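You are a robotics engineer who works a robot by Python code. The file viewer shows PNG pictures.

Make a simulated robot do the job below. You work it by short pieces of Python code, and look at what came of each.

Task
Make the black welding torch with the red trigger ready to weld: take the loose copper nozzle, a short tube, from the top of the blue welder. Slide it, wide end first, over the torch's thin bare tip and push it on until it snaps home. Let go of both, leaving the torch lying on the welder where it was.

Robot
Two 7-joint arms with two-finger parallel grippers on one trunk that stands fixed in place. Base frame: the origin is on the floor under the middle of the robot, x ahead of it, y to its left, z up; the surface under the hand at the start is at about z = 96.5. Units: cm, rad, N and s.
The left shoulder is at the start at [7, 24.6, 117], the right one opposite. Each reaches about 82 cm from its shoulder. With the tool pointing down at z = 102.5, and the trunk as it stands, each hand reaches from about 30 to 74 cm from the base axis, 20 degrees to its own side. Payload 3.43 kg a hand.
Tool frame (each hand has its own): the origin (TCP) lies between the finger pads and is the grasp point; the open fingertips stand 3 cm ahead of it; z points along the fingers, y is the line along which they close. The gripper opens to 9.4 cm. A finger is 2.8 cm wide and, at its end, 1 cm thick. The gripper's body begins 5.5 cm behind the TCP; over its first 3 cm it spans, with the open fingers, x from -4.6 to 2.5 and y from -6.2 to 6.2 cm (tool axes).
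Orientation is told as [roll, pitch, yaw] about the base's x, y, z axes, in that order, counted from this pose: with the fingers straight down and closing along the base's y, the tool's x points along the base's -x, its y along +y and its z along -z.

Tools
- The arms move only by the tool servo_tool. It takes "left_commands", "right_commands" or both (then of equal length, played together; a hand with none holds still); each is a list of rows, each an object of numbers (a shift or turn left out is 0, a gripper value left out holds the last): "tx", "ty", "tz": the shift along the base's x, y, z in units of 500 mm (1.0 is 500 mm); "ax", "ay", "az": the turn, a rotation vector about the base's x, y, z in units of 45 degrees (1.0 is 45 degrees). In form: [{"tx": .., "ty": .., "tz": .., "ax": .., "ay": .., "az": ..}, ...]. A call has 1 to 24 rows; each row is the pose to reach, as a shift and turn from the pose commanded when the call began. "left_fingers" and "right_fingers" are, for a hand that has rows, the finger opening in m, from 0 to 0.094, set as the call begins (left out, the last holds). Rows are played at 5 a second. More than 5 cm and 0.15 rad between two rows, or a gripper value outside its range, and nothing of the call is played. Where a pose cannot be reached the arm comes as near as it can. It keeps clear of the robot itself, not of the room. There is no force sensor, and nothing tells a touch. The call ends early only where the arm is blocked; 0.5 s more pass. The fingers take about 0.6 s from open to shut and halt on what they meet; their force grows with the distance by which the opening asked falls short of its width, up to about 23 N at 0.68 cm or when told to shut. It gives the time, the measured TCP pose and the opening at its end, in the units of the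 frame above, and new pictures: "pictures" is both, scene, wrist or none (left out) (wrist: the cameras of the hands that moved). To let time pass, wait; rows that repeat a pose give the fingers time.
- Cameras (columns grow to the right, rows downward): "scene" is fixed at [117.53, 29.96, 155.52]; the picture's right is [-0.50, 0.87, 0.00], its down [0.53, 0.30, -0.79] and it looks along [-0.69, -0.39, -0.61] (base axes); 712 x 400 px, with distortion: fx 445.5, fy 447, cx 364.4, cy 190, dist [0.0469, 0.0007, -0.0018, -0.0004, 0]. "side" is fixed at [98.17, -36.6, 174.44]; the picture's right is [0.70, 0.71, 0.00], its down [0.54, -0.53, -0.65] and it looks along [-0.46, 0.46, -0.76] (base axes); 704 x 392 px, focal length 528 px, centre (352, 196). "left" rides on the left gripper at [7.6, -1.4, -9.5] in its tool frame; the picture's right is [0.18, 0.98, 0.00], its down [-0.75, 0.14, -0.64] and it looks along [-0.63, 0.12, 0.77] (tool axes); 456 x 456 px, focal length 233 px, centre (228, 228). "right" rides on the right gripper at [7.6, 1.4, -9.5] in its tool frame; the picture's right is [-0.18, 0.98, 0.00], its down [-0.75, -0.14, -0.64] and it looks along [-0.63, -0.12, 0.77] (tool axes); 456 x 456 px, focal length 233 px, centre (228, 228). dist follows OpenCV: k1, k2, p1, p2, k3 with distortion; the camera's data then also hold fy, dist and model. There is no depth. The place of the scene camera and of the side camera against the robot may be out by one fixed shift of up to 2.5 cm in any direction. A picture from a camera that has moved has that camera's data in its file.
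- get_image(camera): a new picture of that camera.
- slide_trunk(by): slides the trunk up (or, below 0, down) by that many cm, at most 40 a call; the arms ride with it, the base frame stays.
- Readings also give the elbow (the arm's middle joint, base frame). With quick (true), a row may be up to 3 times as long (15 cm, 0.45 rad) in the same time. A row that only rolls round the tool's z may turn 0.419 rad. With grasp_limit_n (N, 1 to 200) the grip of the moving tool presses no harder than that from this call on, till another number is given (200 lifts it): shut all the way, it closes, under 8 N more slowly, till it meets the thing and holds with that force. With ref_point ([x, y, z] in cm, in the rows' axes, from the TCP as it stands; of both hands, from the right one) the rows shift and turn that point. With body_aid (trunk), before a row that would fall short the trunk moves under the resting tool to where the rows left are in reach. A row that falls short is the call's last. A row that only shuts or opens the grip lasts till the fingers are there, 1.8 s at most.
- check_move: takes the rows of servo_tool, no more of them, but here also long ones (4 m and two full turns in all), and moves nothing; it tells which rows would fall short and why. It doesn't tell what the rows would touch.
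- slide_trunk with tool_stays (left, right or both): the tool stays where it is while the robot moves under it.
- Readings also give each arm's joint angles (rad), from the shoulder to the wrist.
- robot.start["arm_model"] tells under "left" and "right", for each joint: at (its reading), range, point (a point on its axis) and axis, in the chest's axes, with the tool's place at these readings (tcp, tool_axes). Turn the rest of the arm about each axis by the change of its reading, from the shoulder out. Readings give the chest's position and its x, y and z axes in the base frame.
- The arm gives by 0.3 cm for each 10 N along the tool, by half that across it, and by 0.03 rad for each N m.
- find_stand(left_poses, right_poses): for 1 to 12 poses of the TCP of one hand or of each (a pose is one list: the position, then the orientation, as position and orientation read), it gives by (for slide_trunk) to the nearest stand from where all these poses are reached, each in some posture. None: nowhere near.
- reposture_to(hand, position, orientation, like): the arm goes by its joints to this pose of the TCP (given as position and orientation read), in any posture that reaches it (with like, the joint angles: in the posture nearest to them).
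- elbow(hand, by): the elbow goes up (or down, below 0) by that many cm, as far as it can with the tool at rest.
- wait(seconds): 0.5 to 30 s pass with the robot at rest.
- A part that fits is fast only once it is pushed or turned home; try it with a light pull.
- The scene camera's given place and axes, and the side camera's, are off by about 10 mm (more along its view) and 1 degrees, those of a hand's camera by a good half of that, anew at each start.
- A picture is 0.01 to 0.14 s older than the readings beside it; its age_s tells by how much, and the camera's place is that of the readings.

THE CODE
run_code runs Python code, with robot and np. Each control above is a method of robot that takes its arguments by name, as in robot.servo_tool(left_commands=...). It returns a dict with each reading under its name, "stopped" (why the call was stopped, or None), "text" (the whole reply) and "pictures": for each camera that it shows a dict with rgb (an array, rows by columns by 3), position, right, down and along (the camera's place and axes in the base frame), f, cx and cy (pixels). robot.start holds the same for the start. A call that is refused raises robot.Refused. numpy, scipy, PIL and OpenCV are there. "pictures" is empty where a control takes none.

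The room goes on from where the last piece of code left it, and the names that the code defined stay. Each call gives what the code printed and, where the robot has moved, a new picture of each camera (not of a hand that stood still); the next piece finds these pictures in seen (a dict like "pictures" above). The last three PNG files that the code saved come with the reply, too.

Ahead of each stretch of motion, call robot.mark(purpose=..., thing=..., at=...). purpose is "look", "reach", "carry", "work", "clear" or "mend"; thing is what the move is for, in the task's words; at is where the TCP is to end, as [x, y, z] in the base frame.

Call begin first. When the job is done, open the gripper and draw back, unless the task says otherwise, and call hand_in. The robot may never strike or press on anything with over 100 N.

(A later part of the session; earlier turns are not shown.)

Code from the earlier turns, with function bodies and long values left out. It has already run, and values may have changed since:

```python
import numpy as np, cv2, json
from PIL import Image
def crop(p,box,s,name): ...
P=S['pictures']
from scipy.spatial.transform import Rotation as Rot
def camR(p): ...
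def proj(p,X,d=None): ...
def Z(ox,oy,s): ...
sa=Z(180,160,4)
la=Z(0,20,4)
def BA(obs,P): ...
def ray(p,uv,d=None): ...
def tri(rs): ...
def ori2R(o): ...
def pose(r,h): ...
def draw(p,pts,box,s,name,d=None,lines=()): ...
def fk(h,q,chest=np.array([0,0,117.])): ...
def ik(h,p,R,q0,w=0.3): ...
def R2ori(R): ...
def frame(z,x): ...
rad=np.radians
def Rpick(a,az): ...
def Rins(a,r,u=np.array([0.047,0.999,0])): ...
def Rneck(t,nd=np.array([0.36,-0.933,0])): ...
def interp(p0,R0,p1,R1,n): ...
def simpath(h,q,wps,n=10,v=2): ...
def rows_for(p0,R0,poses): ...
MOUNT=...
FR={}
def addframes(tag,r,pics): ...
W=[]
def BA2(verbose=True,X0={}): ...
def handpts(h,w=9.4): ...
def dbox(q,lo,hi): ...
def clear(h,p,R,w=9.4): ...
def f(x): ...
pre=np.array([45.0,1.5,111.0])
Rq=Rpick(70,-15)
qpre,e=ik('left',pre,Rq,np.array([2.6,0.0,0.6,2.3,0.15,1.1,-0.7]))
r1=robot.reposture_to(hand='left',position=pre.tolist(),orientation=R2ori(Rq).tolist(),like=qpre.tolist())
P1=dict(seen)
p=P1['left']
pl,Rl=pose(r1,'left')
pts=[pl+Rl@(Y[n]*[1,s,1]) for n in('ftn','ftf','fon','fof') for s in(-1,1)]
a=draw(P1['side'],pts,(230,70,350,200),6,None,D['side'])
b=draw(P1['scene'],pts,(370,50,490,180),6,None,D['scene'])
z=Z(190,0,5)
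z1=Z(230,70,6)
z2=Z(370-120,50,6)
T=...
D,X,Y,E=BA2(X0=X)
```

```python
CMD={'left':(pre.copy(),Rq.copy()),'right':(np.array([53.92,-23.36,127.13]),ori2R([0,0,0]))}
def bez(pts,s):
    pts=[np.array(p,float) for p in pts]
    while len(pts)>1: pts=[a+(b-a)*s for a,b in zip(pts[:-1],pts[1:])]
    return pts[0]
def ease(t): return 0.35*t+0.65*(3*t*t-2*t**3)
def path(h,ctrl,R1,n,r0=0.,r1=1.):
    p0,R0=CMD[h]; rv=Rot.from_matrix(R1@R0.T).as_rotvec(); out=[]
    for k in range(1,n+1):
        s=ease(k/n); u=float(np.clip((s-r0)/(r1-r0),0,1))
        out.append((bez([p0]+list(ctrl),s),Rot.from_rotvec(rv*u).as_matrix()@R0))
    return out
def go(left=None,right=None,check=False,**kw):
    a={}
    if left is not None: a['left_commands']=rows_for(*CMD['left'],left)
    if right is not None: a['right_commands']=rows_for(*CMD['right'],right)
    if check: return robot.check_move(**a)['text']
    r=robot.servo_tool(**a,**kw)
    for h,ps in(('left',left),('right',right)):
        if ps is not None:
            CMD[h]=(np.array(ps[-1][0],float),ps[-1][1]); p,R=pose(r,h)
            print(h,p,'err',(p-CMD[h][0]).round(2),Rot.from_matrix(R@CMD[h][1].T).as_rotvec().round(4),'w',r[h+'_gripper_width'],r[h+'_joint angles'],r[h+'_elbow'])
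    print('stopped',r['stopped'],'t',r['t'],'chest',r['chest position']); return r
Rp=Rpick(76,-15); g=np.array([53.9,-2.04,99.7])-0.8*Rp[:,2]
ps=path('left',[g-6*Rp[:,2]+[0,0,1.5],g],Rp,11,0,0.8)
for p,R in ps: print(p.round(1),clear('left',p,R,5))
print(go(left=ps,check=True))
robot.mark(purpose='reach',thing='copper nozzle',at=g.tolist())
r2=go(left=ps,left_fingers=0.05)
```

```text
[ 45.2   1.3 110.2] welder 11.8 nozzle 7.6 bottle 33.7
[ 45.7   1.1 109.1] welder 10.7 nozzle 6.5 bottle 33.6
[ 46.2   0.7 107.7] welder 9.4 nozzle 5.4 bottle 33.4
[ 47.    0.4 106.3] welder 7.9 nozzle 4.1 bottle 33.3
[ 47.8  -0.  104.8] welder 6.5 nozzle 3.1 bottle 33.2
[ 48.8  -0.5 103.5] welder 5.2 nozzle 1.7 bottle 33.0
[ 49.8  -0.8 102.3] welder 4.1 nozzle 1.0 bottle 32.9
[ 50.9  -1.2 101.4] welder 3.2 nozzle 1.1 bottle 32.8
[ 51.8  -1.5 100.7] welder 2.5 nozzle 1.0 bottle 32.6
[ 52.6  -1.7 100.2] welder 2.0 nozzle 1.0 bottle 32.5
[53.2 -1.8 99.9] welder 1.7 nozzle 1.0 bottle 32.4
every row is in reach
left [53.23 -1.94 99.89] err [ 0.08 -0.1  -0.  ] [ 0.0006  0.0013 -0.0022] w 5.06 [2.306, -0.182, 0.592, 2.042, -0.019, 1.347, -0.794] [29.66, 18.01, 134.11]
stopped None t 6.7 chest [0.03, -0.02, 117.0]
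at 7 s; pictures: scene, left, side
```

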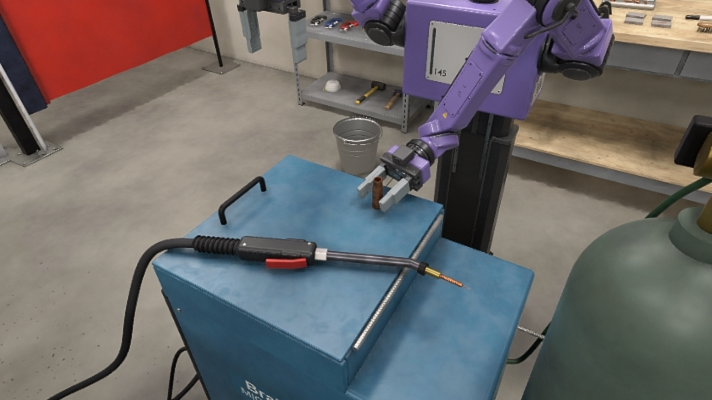

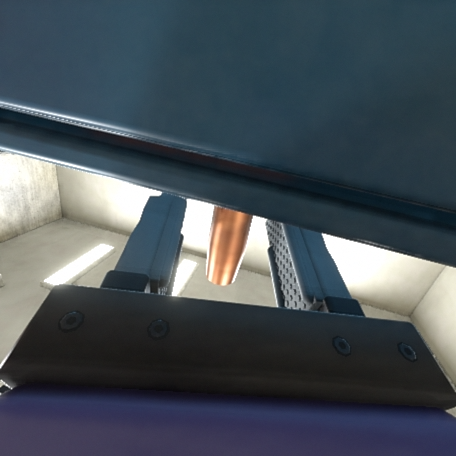

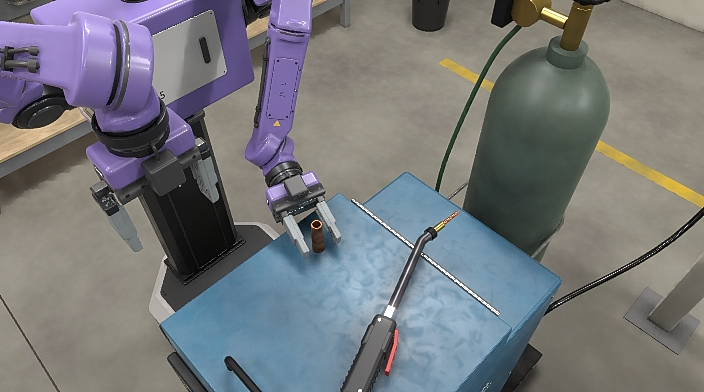

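```python
P2=dict(seen); addframes('2',r2,{k:P2[k] for k in('scene','side','left')})
def circ(c,ax,r,n=40):
    ax=np.array(ax,float);ax/=np.linalg.norm(ax); a=np.cross(ax,[0.3,0.5,0.81]);a/=np.linalg.norm(a);b=np.cross(ax,a)
    t=np.linspace(0,2*np.pi,n); return np.array(c)+r*(np.outer(np.cos(t),a)+np.outer(np.sin(t),b))
nt=X['ntop']; L=[circ(nt,[0,0,1],0.89),circ(nt-[0,0,1.8],[0,0,1],1.05),circ(nt-[0,0,4],[0,0,1],1.05),circ(nt-[0,0,7.15],[0,0,1],1.05)]
pl,Rl=pose(r2,'left'); pts=[pl+Rl@(Y[n]*[1,s,1]-[0,s*2.2,0]) for n in('ftn','ftf','fon','fof') for s in(-1,1)]
draw(P2['left'],pts,(110,170,350,320),5,'a.png',D['left'],L)
a=draw(P2['side'],pts,(260,170,360,270),7,None,D['side'],L[::3]); b=draw(P2['scene'],pts,(340,130,440,230),7,None,D['scene'],L[::3])
Image.fromarray(np.hstack([a,b])).save('c.png')
print(Rl.T@(nt-[0,0,3.5]-pl))
```

```text
[0.03163598 0.08206393 0.70371606]
at 7 s; pictures: a.png, c.png
```

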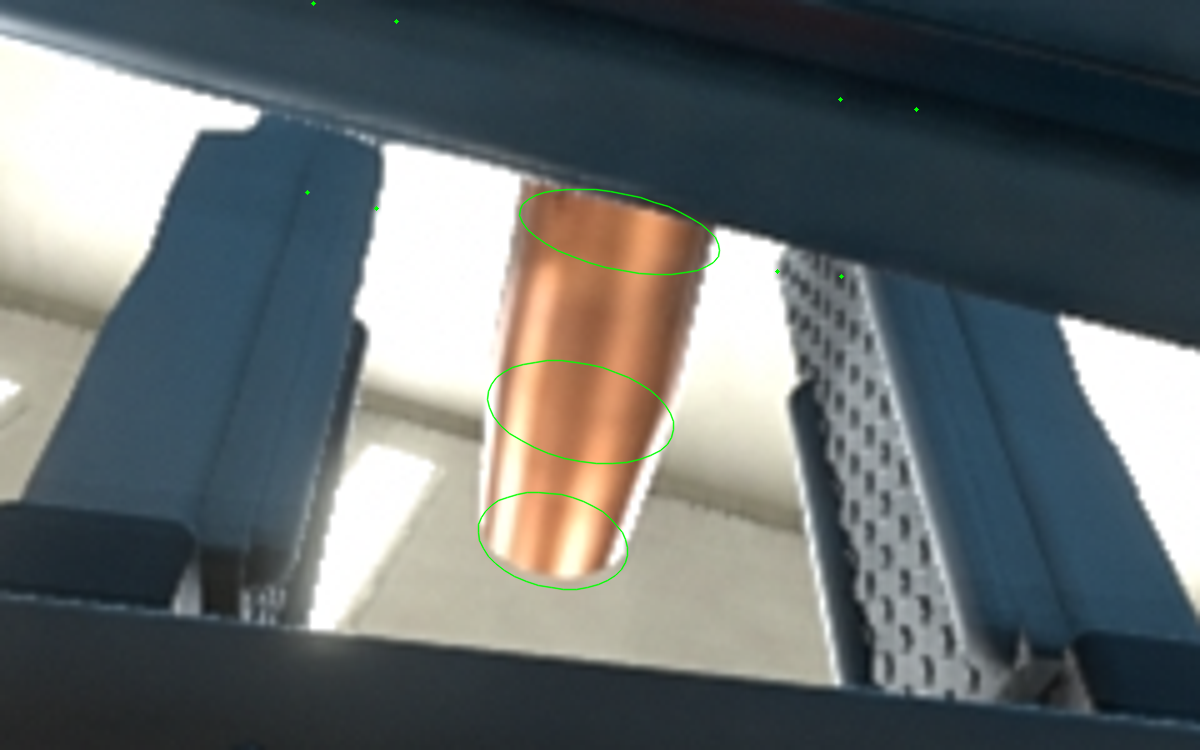

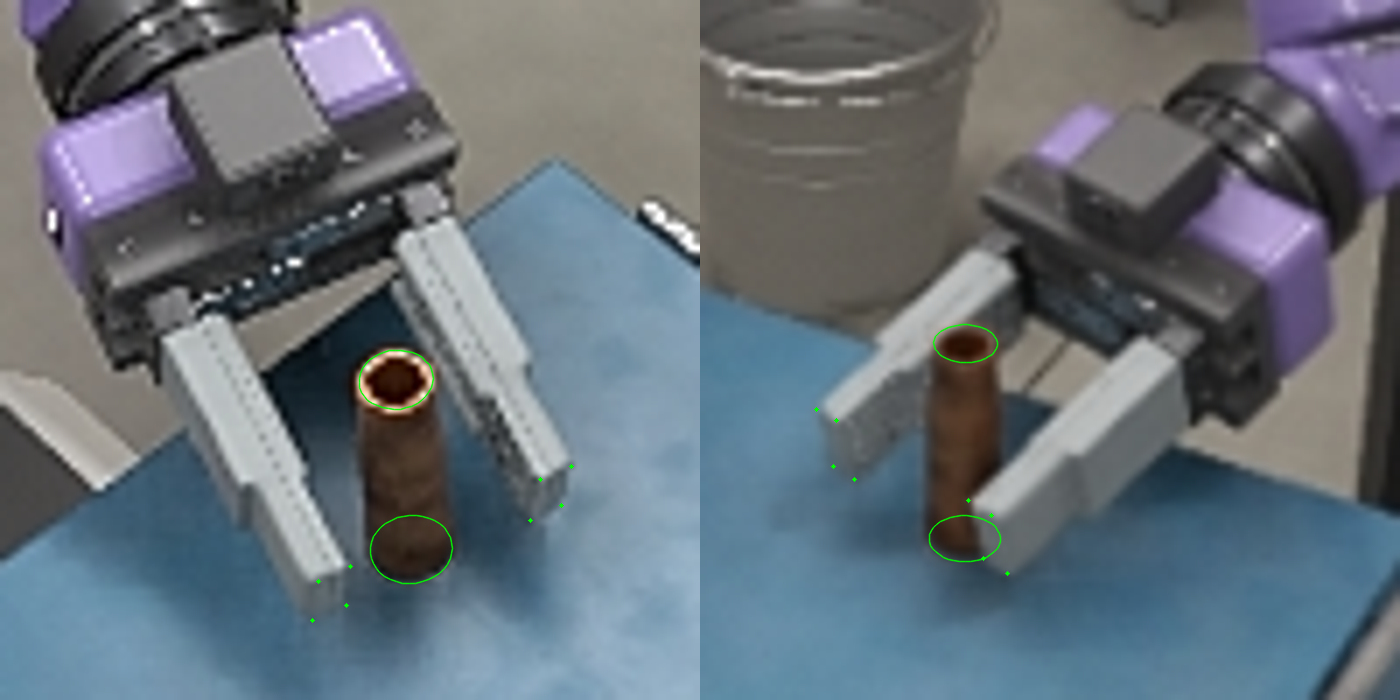

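```python
r3=go(left=[CMD['left']],left_fingers=0.0)
def sub_edge(img,p0,p1,step=0.1):
    from scipy.ndimage import map_coordinates
    n=int(np.linalg.norm(np.subtract(p1,p0))/step); s=np.linspace(0,1,n); pts=np.outer(1-s,p0)+np.outer(s,p1)
    v=np.stack([map_coordinates(img[...,c].astype(float),[pts[:,1]-.5,pts[:,0]-.5],order=1,mode='nearest') for c in range(3)],1)
    return pts,v
# neck silhouettes
A=np.array([71.62,-2.48,98.1]); B=np.array([66.5,11.0,98.1])
def tube(A,B,r,p,d):
    c=ray(p,(0,0),d)[0]; u=(B-A)/np.linalg.norm(B-A); w=c-A; w-=u*(w@u); dist=np.linalg.norm(w); w/=dist; n=np.cross(u,w)
    k=r/dist; out=[]
    for s in(-1,1):
        o=r*(k*w+s*np.sqrt(1-k*k)*n); out.append([A+o,B+o])
    return out
ims=[]
for k,box,s in[('0right',(340,120,456,200),6),('0left',(140,150,256,200),6),('1left',(245,60,400,115),6),('0scene',(315,240,440,285),6),('0side',(370,220,450,320),5)]:
    c,p,_=FR[k]; d=D[c]+E.get(k,0); ims.append(draw(p,[],box,s,None,d,tube(A,B,0.8,p,d)))
def stack(ims,name,axis=0):
    m=max(i.shape[1-axis] for i in ims)
    Image.fromarray(np.concatenate([np.pad(i,((0,0),(0,m-i.shape[1]),(0,0)) if axis==0 else ((0,m-i.shape[0]),(0,0),(0,0))) for i in ims],axis)).save(name)
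stack(ims[:3],'a.png'); stack(ims[3:],'b.png')
```

```text
left [53.2  -1.91 99.89] err [ 0.05 -0.07 -0.  ] [-0.0001 -0.0005 -0.0012] w 2.2 [2.306, -0.183, 0.592, 2.044, -0.016, 1.351, -0.796] [29.76, 17.52, 134.09]
stopped None t 7.9 chest [0.01, -0.04, 117.0]
at 8 s; pictures: scene, left, side, a.png, b.png
```

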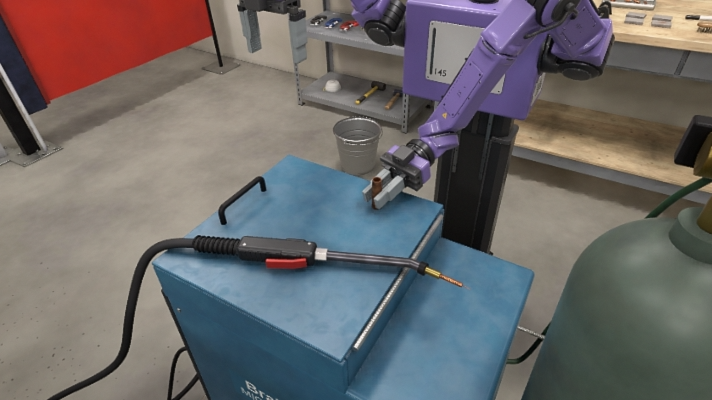

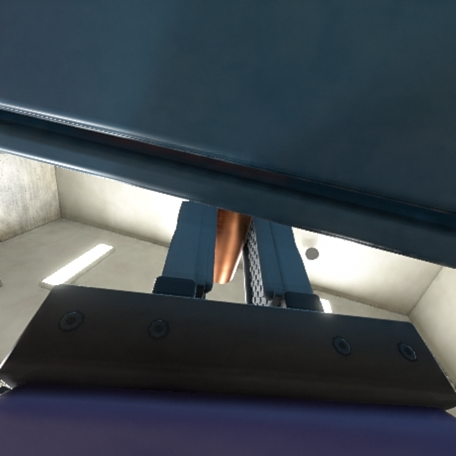

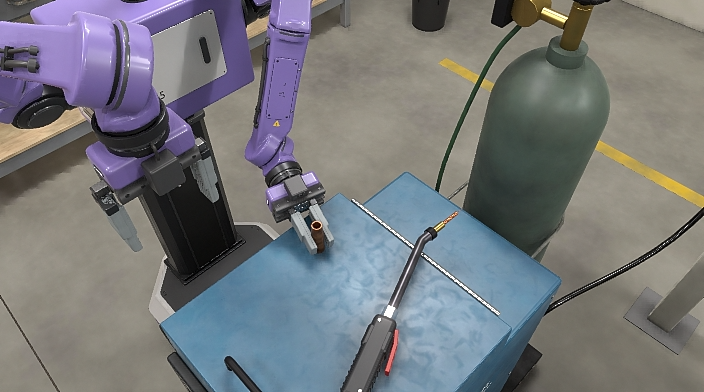

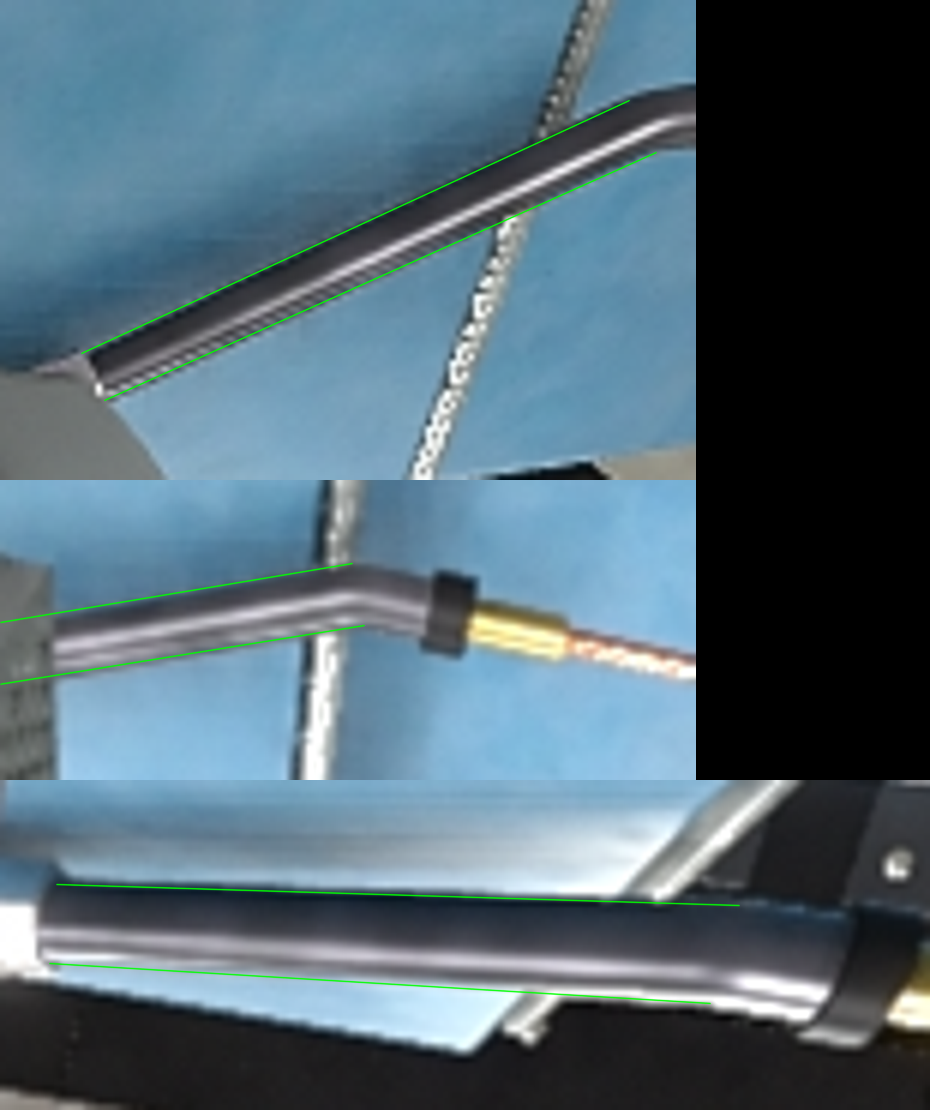

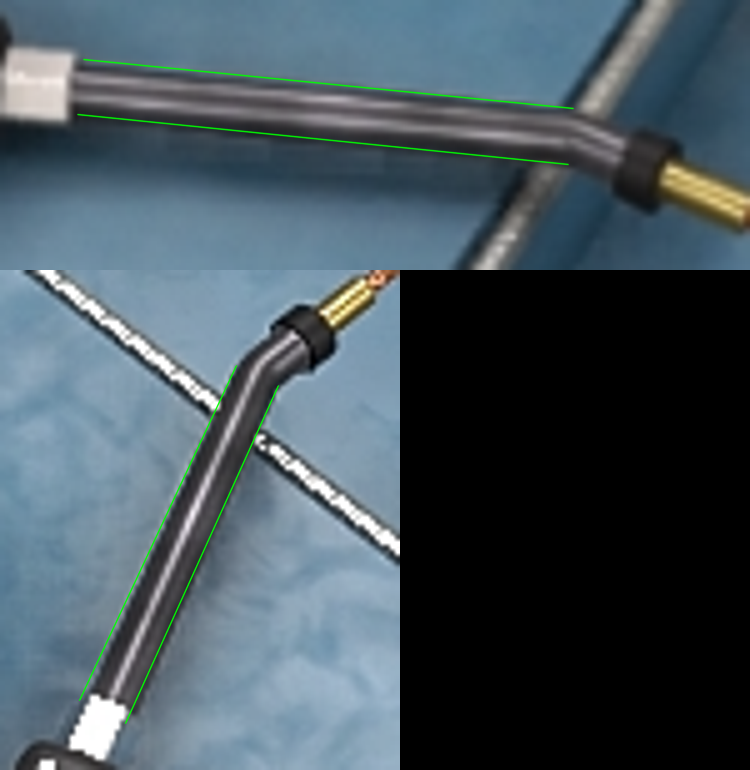

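```python
P3=dict(seen); addframes('3',r3,{k:P3[k] for k in('scene','side','left')})
pl,Rl=pose(r3,'left')
nT=Rl.T@np.array([0,0,-1.]); mT=Rl.T@(X['ntop']-[0,0,7.15]-pl); mT[1]=0; nT[1]=0; nT/=np.linalg.norm(nT)
print(nT,mT)
wire=tri([ray(P['scene'],sa(1161,517),D['scene']),ray(P['left'],la(1060,655),D['left'])]); print(wire)
u=X['tipend']-X['collar']; u/=np.linalg.norm(u); print(u)
def ins_pose(mouth,u,r,nT,mT):
    rv=np.array([-np.sin(rad(r)),0,np.cos(rad(r))])
    Fw=frame(-u,rv); Ft=frame(nT,[0,0,-1]); R=Fw@Ft.T
    return mouth-R@mT,R
pI,RI=ins_pose(X['tipend']+2.4*u,u,70,nT,mT); print(pI,RI.round(3))
nd=(A-B)/np.linalg.norm(A-B); neck=B+nd*5.3; RN=Rneck(21,nd); pN=neck-2.1*RN[:,2]; print(neck,pN)
p0=CMD['left'][0]
N=24
psl=path('left',[p0+[-0.5,0,12],[55,27,108],pI],RI,N,0.1,0.9)
preN=pN-5*RN[:,2]
psr=path('right',[[56,-22,124],preN-14*RN[:,2]+[0,-3,0],preN],RN,N,0.0,0.95)
from scipy.spatial.distance import cdist
qa=np.array(r3['left_joint angles']); qb=np.array(r3['right_joint angles'])
def segd(q,a,b):
    t=np.clip((q-a)@(b-a)/((b-a)@(b-a)),0,1); return np.linalg.norm(q-a-np.outer(t,b-a),axis=1).min()
for (p,R),(p2,R2) in zip(psl,psr):
    qa,e=ik('left',p,R,qa); qb,e2=ik('right',p2,R2,qb)
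    a=p+handpts('left',2.2)@R.T; b=p2+handpts('right',2.8)@R2.T
    nz=np.array([p+R@(mT-nT*t) for t in np.linspace(0,7.15,8)])
    al=np.vstack([a,nz])
    print(p.round(1),clear('left',p,R,2.2).replace('nozzle','n'),'torch %.1f hose %.1f'%(min(segd(al,A,B),segd(al,B,wire[0])),segd(al,np.array([54.8,41.8,113]),np.array([52.8,37.5,85]))),'hands %.1f'%cdist(a,b).min(),qa.round(1),qb.round(1),round(e2,2))
print(go(left=psl,right=psr,check=True))
print(go(right=psr[1::2]+[(pN,RN)],check=True))
```

```text
[0.97042858 0.         0.24138842] [3.56619256 0.         1.62047655]
(array([66.97564599, 21.8947763 , 98.04131429]), [0.01, 0.01])
[ 0.0442462   0.99901374 -0.00371713]
[66.48304924 26.7314605  98.31613591] [[-0.27  -0.342  0.9  ]
 [-0.959  0.012 -0.283]
 [ 0.086 -0.94  -0.331]]
[68.38188328  6.04535417 98.1       ] [ 67.6783491    5.77813644 100.0605189 ]
[ 53.1  -1.8 100.5] welder 2.3 n 0.0 bottle 32.4 torch 13.5 hose 33.8 hands 25.0 [ 2.3 -0.2  0.6  2.1 -0.   1.3 -0.8] [2.6 0.4 0.7 1.2 1.8 2.1 2.8] 0.0
[ 53.1  -1.7 101.3] welder 3.1 n 0.0 bottle 32.3 torch 13.7 hose 33.8 hands 24.2 [ 2.3 -0.2  0.6  2.1  0.   1.3 -0.8] [2.6 0.4 0.7 1.2 1.8 2.1 2.8] 0.0
[ 53.1  -1.4 102.2] welder 3.4 n 0.0 bottle 32.0 torch 13.8 hose 33.7 hands 23.3 [ 2.4 -0.1  0.6  2.1  0.   1.3 -0.8] [2.6 0.4 0.7 1.2 1.8 2.1 2.7] 0.0
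[ 53.1  -0.9 103.2] welder 3.4 n 0.0 bottle 31.6 torch 13.8 hose 33.4 hands 22.4 [ 2.4 -0.1  0.6  2.1  0.   1.3 -0.8] [2.6 0.4 0.7 1.2 1.8 2.  2.7] 0.0
[ 53.1  -0.2 104.2] welder 3.8 n 0.0 bottle 30.7 torch 13.8 hose 33.0 hands 21.3 [ 2.4 -0.   0.6  2.1  0.   1.3 -0.8] [2.6 0.4 0.8 1.2 1.7 2.  2.7] 0.0
[ 53.2   0.9 105.1] welder 4.4 n 0.3 bottle 29.6 torch 13.7 hose 32.3 hands 20.4 [ 2.4  0.   0.6  2.2  0.   1.3 -0.7] [2.5 0.4 0.8 1.2 1.7 2.  2.6] 0.0
[ 53.4   2.2 105.9] welder 5.0 n 1.3 bottle 28.3 torch 13.5 hose 30.9 hands 19.9 [ 2.4  0.1  0.6  2.2 -0.   1.2 -0.7] [2.5 0.4 0.8 1.2 1.7 1.9 2.6] 0.0
[ 53.6   3.9 106.5] welder 5.7 n 2.7 bottle 26.7 torch 13.2 hose 29.2 hands 19.3 [ 2.4  0.2  0.6  2.2 -0.   1.2 -0.6] [2.5 0.4 0.8 1.3 1.7 1.9 2.5] 0.0
[ 53.9   5.8 107. ] welder 6.4 n 4.5 bottle 25.0 torch 12.6 hose 27.4 hands 19.2 [ 2.4  0.3  0.6  2.2 -0.   1.2 -0.6] [2.5 0.4 0.9 1.3 1.7 1.8 2.5] 0.0
[ 54.2   7.9 107.3] welder 6.9 n 6.6 bottle 23.1 torch 11.9 hose 25.3 hands 18.8 [ 2.4  0.4  0.6  2.3 -0.1  1.1 -0.5] [2.5 0.3 0.9 1.3 1.7 1.8 2.4] 0.0
[ 54.7  10.2 107.4] welder 7.4 n 8.8 bottle 21.1 torch 11.3 hose 23.0 hands 18.5 [ 2.4  0.5  0.6  2.3 -0.1  1.1 -0.4] [2.4 0.3 0.9 1.2 1.7 1.7 2.4] 0.0
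[ 55.3  12.5 107.2] welder 7.8 n 11.2 bottle 19.1 torch 10.8 hose 20.8 hands 18.4 [ 2.4  0.6  0.6  2.3 -0.1  1.  -0.4] [2.4 0.3 0.9 1.2 1.7 1.7 2.3] 0.0
[ 56.   14.9 106.9] welder 8.1 n 12.4 bottle 17.1 torch 10.2 hose 18.5 hands 17.8 [ 2.4  0.7  0.5  2.3 -0.2  1.  -0.3] [2.3 0.2 1.  1.2 1.7 1.6 2.3] 0.0
[ 56.8  17.2 106.4] welder 8.4 n 13.7 bottle 15.0 torch 9.4 hose 16.4 hands 17.7 [ 2.4  0.8  0.5  2.2 -0.2  0.9 -0.2] [2.3 0.2 1.  1.2 1.7 1.6 2.2] 0.0
[ 57.7  19.3 105.7] welder 9.0 n 15.1 bottle 12.7 torch 8.3 hose 14.4 hands 18.0 [ 2.3  0.9  0.5  2.2 -0.2  0.8 -0.2] [2.3 0.1 1.  1.2 1.7 1.5 2.1] 0.0
[ 58.7  21.2 105. ] welder 9.7 n 16.4 bottle 10.6 torch 7.1 hose 12.6 hands 17.6 [ 2.3  1.   0.6  2.2 -0.2  0.7 -0.1] [2.2 0.1 1.  1.1 1.7 1.5 2.1] 0.0
[ 59.8  22.8 104.1] welder 10.4 n 17.4 bottle 8.8 torch 6.0 hose 10.7 hands 16.8 [ 2.2  1.   0.6  2.1 -0.2  0.6  0. ] [2.2 0.1 1.  1.1 1.7 1.5 2. ] 0.0
[ 60.9  24.2 103.1] welder 11.1 n 18.0 bottle 7.2 torch 4.9 hose 8.9 hands 16.2 [ 2.2  1.1  0.6  2.  -0.2  0.6  0.1] [2.1 0.  1.  1.  1.7 1.4 1.9] 0.0
[ 62.   25.2 102.2] welder 11.0 n 18.6 bottle 5.6 torch 3.7 hose 7.6 hands 15.8 [ 2.1  1.1  0.7  2.  -0.2  0.5  0.2] [2.1 0.  1.  1.  1.7 1.4 1.9] 0.0
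[ 63.1  25.9 101.2] welder 9.9 n 19.1 bottle 4.3 torch 2.9 hose 6.3 hands 15.0 [ 2.   1.1  0.8  1.9 -0.2  0.5  0.3] [ 2.  -0.   1.   1.   1.7  1.4  1.8] 0.0
[ 64.2  26.4 100.3] welder 9.0 n 19.4 bottle 3.4 torch 2.5 hose 5.6 hands 14.4 [ 2.   1.1  0.8  1.9 -0.3  0.5  0.4] [ 2.  -0.   1.   0.9  1.7  1.3  1.7] 0.0
[65.1 26.6 99.5] welder 8.2 n 19.6 bottle 2.7 torch 2.0 hose 5.0 hands 13.9 [ 1.9  1.1  0.8  1.8 -0.3  0.4  0.4] [ 2.  -0.1  1.   0.9  1.7  1.3  1.7] 0.0
[65.9 26.7 98.8] welder 7.5 n 19.7 bottle 2.4 torch 1.3 hose 4.5 hands 13.4 [ 1.9  1.   0.9  1.8 -0.3  0.4  0.4] [ 1.9 -0.1  1.   0.9  1.7  1.3  1.7] 0.0
[66.5 26.7 98.3] welder 7.0 n 19.7 bottle 2.2 torch 1.0 hose 4.2 hands 12.9 [ 1.8  1.   0.9  1.7 -0.4  0.4  0.4] [ 1.9 -0.1  1.   0.8  1.7  1.3  1.7] 0.0
every row is in reach
every row is in reach
at 8 s; pictures: scene, side
```

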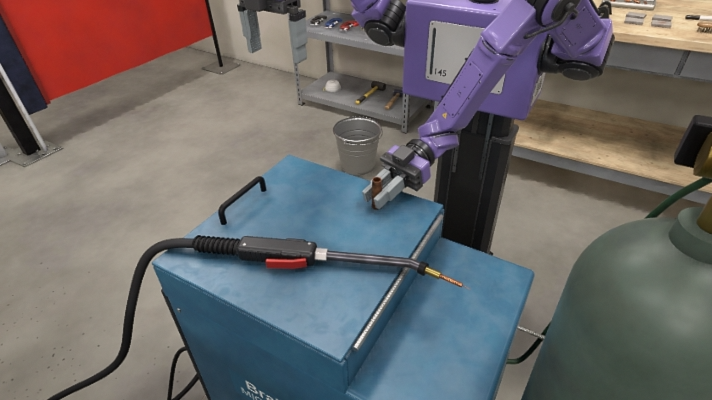

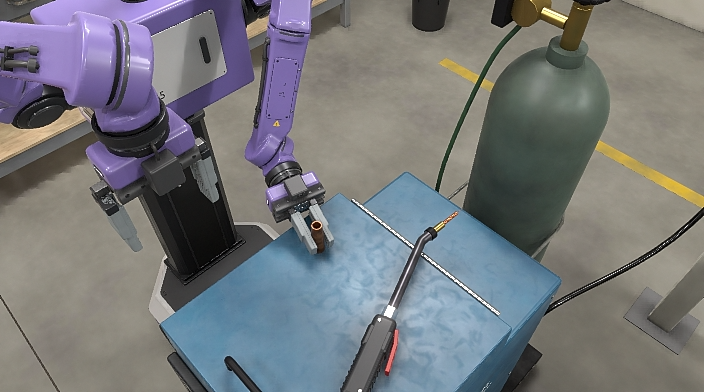

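```python
pI,RI=ins_pose(X['tipend']+2.4*u,u,77,nT,mT)
pI0=pI+np.array([-2.5,0,1.2])
psl=path('left',[p0+[-0.5,0,12],[55,26,107],pI0],RI,N,0.1,0.92)
print(go(left=psl,right=psr,check=True))
robot.mark(purpose='carry',thing='copper nozzle to the torch tip; right hand to the torch neck',at=pI0.tolist())
r4=go(left=psl,right=psr,right_fingers=0.03)
```

```text
every row is in reach
left [63.92 26.85 99.33] err [-0.04  0.12 -0.1 ] [-0.0012 -0.0005  0.0013] w 2.05 [1.923, 1.065, 0.752, 1.864, -0.7, 0.586, 0.648] [22.69, 48.73, 120.63]
right [ 66.02   5.21 104.65] err [ 0.02  0.07 -0.08] [ 0.0026  0.0015 -0.0008] w 3.0 [1.911, -0.096, 1.058, 0.831, 1.663, 1.299, 1.688] [34.17, -19.31, 125.35]
stopped None t 13.3 chest [0.12, 0.02, 116.99]
at 13 s; pictures: scene, right, left, side
```

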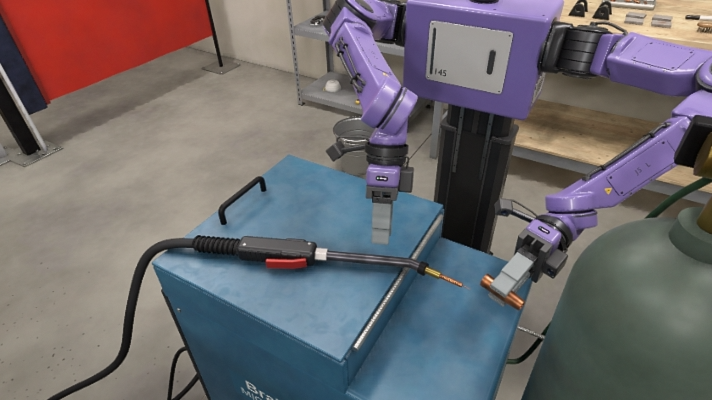

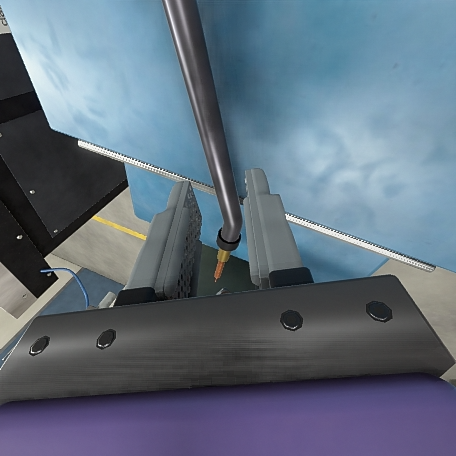

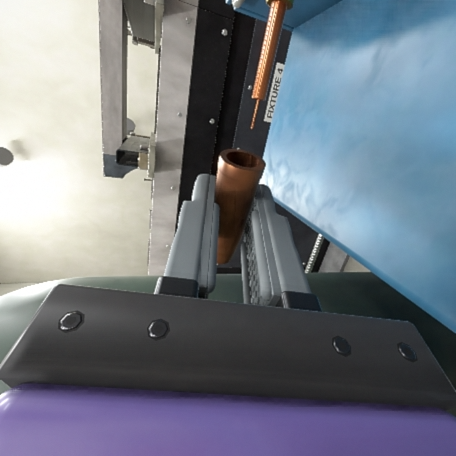

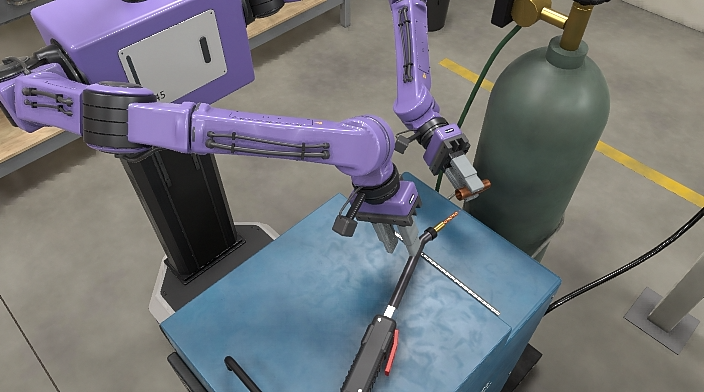

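```python
P4=dict(seen); addframes('4',r4,P4)
def nozL(m,n,p,d,ro=1.05):
    L=[circ(m,n,ro),circ(m-7.15*n,n,0.89)]+tube(m,m-5.3*n,ro,p,d); return L
def tipL(p,d,X=None):
    X=X or globals()['X']
    return tube(X['junc'],X['tipend'],0.35,p,d)+tube(X['collar']+0.6*u,X['junc'],0.6,p,d)+[circ(X['tipend'],u,0.35),circ(X['junc'],u,0.6)]
pl,Rl=pose(r4,'left'); m=pl+Rl@mT; n=Rl@nT
p=P4['left']; a=draw(p,[wire[0]],(190,0,310,280),5,None,D['left'],nozL(m,n,p,D['left'])+tipL(p,D['left']))
b=draw(p,[],(190,0,310,280),5,None); stack([a,b],'a.png',1)
p=P4['scene']; a=draw(p,[wire[0]],(410,250,540,320),8,None,D['scene'],nozL(m,n,p,D['scene'])+tipL(p,D['scene']))
p=P4['side']; b=draw(p,[wire[0]],(410,165,510,245),8,None,D['side'],nozL(m,n,p,D['side'])+tipL(p,D['side'])); stack([a,b],'b.png')
p=P4['right']; draw(p,[wire[0],X['collar'],X['h_n'],X['h_f'],X['c_fl']],(40,0,456,310),3,'c.png',D['right'],tube(A+(B-A)*0.2,B,0.8,p,D['right'])+tipL(p,D['right']))
```

```text
at 13 s; pictures: a.png, b.png, c.png
```

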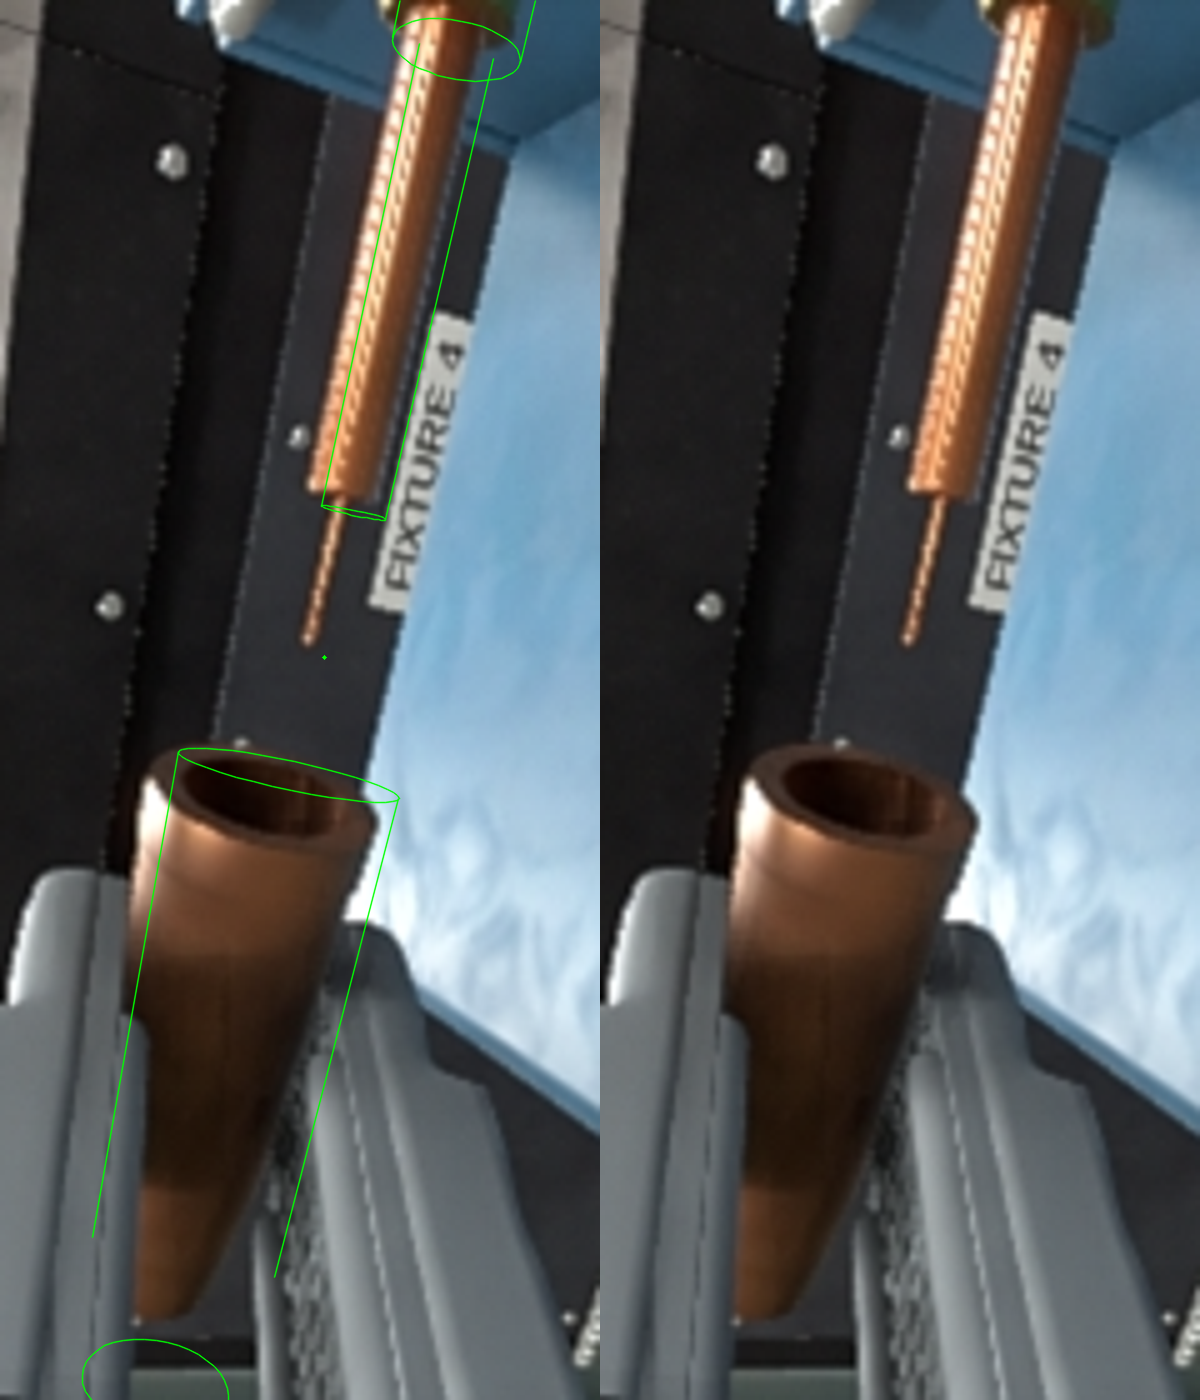

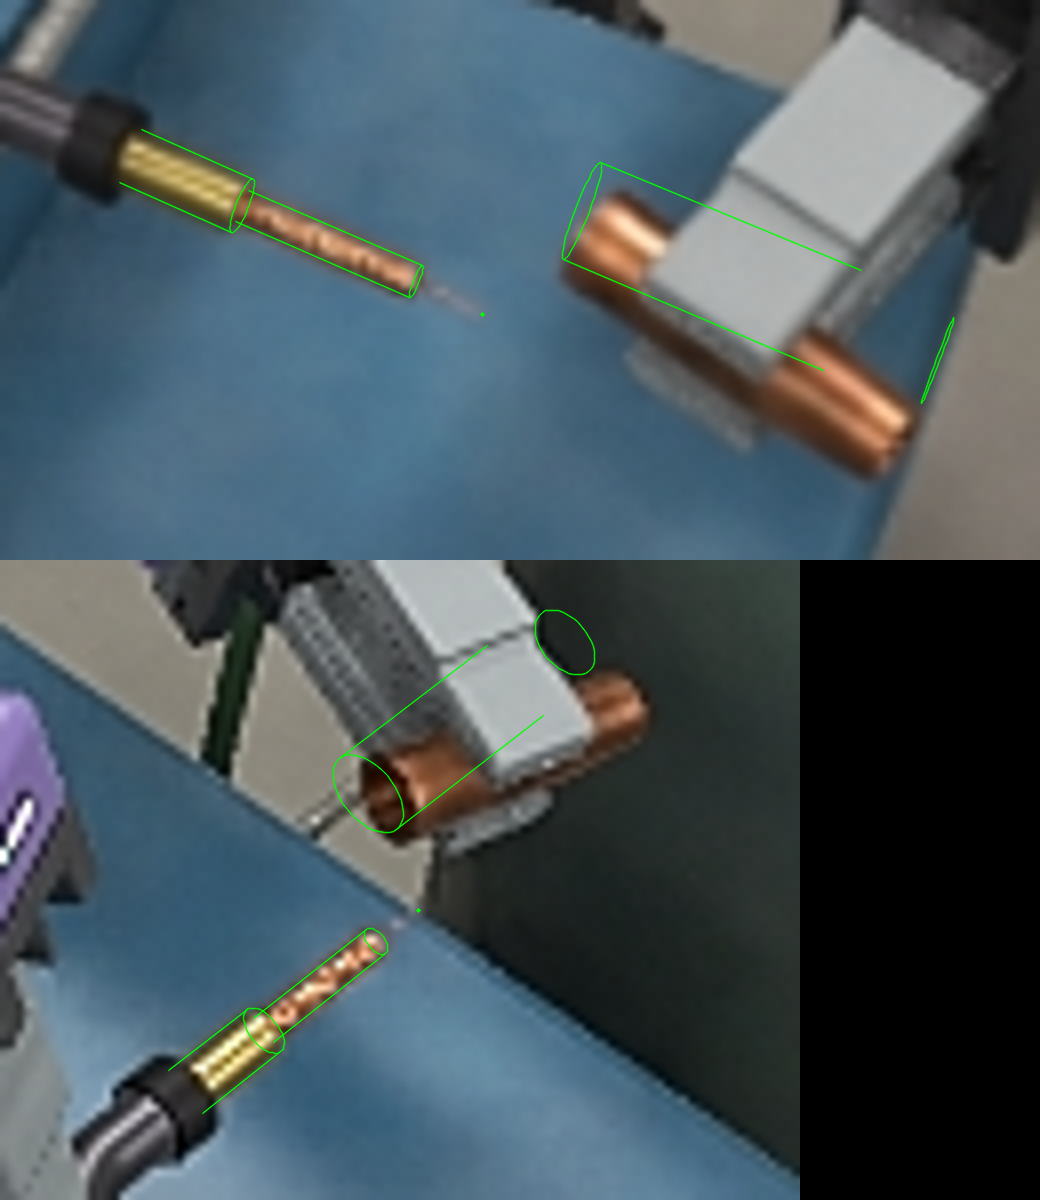

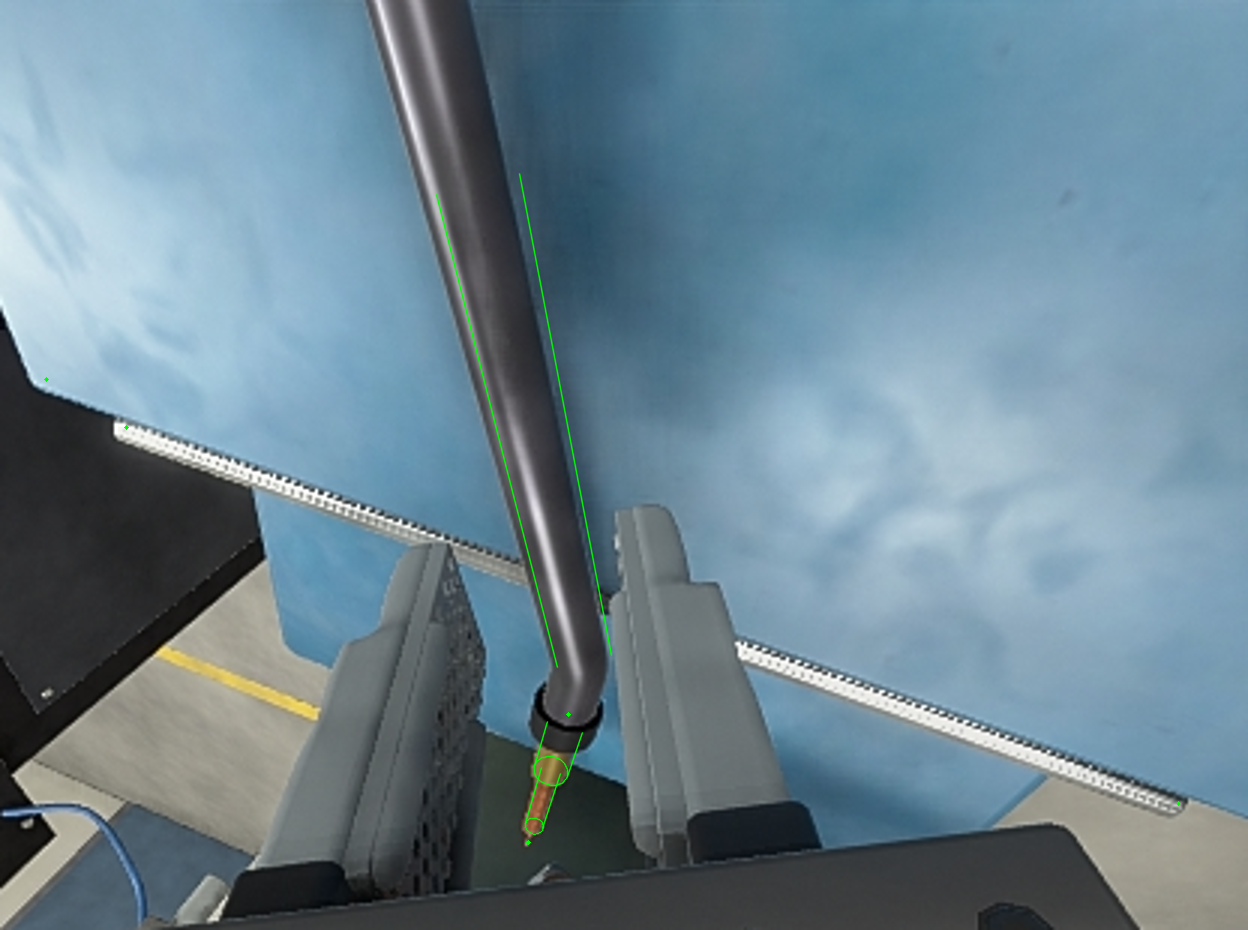

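```python
g1=robot.get_image(camera='left'); print(g1['text'], g1.keys())
def C(p,box,s,gam=1):
    im=np.array(Image.fromarray(p['rgb']).crop(box).resize(((box[2]-box[0])*s,(box[3]-box[1])*s),Image.BICUBIC))
    return (255*(im/255.)**gam).astype(np.uint8)
bx=(180,135,300,315)
stack([C(P3['left'],bx,4,.7),C(P4['left'],bx,4,.7),C(g1['pictures']['left'],bx,4,.7)],'a.png',1)
stack([C(P3['scene'],(350,160,420,220),9),C(P3['side'],(285,195,345,265),8)],'b.png',1)
stack([C(P4['scene'],(470,250,540,320),10),C(P4['side'],(440,155,505,215),10)],'c.png',1)
```

```text
taken dict_keys(['stopped', 'text', 'taken', 'pictures'])
at 13 s; pictures: a.png, b.png, c.png
```

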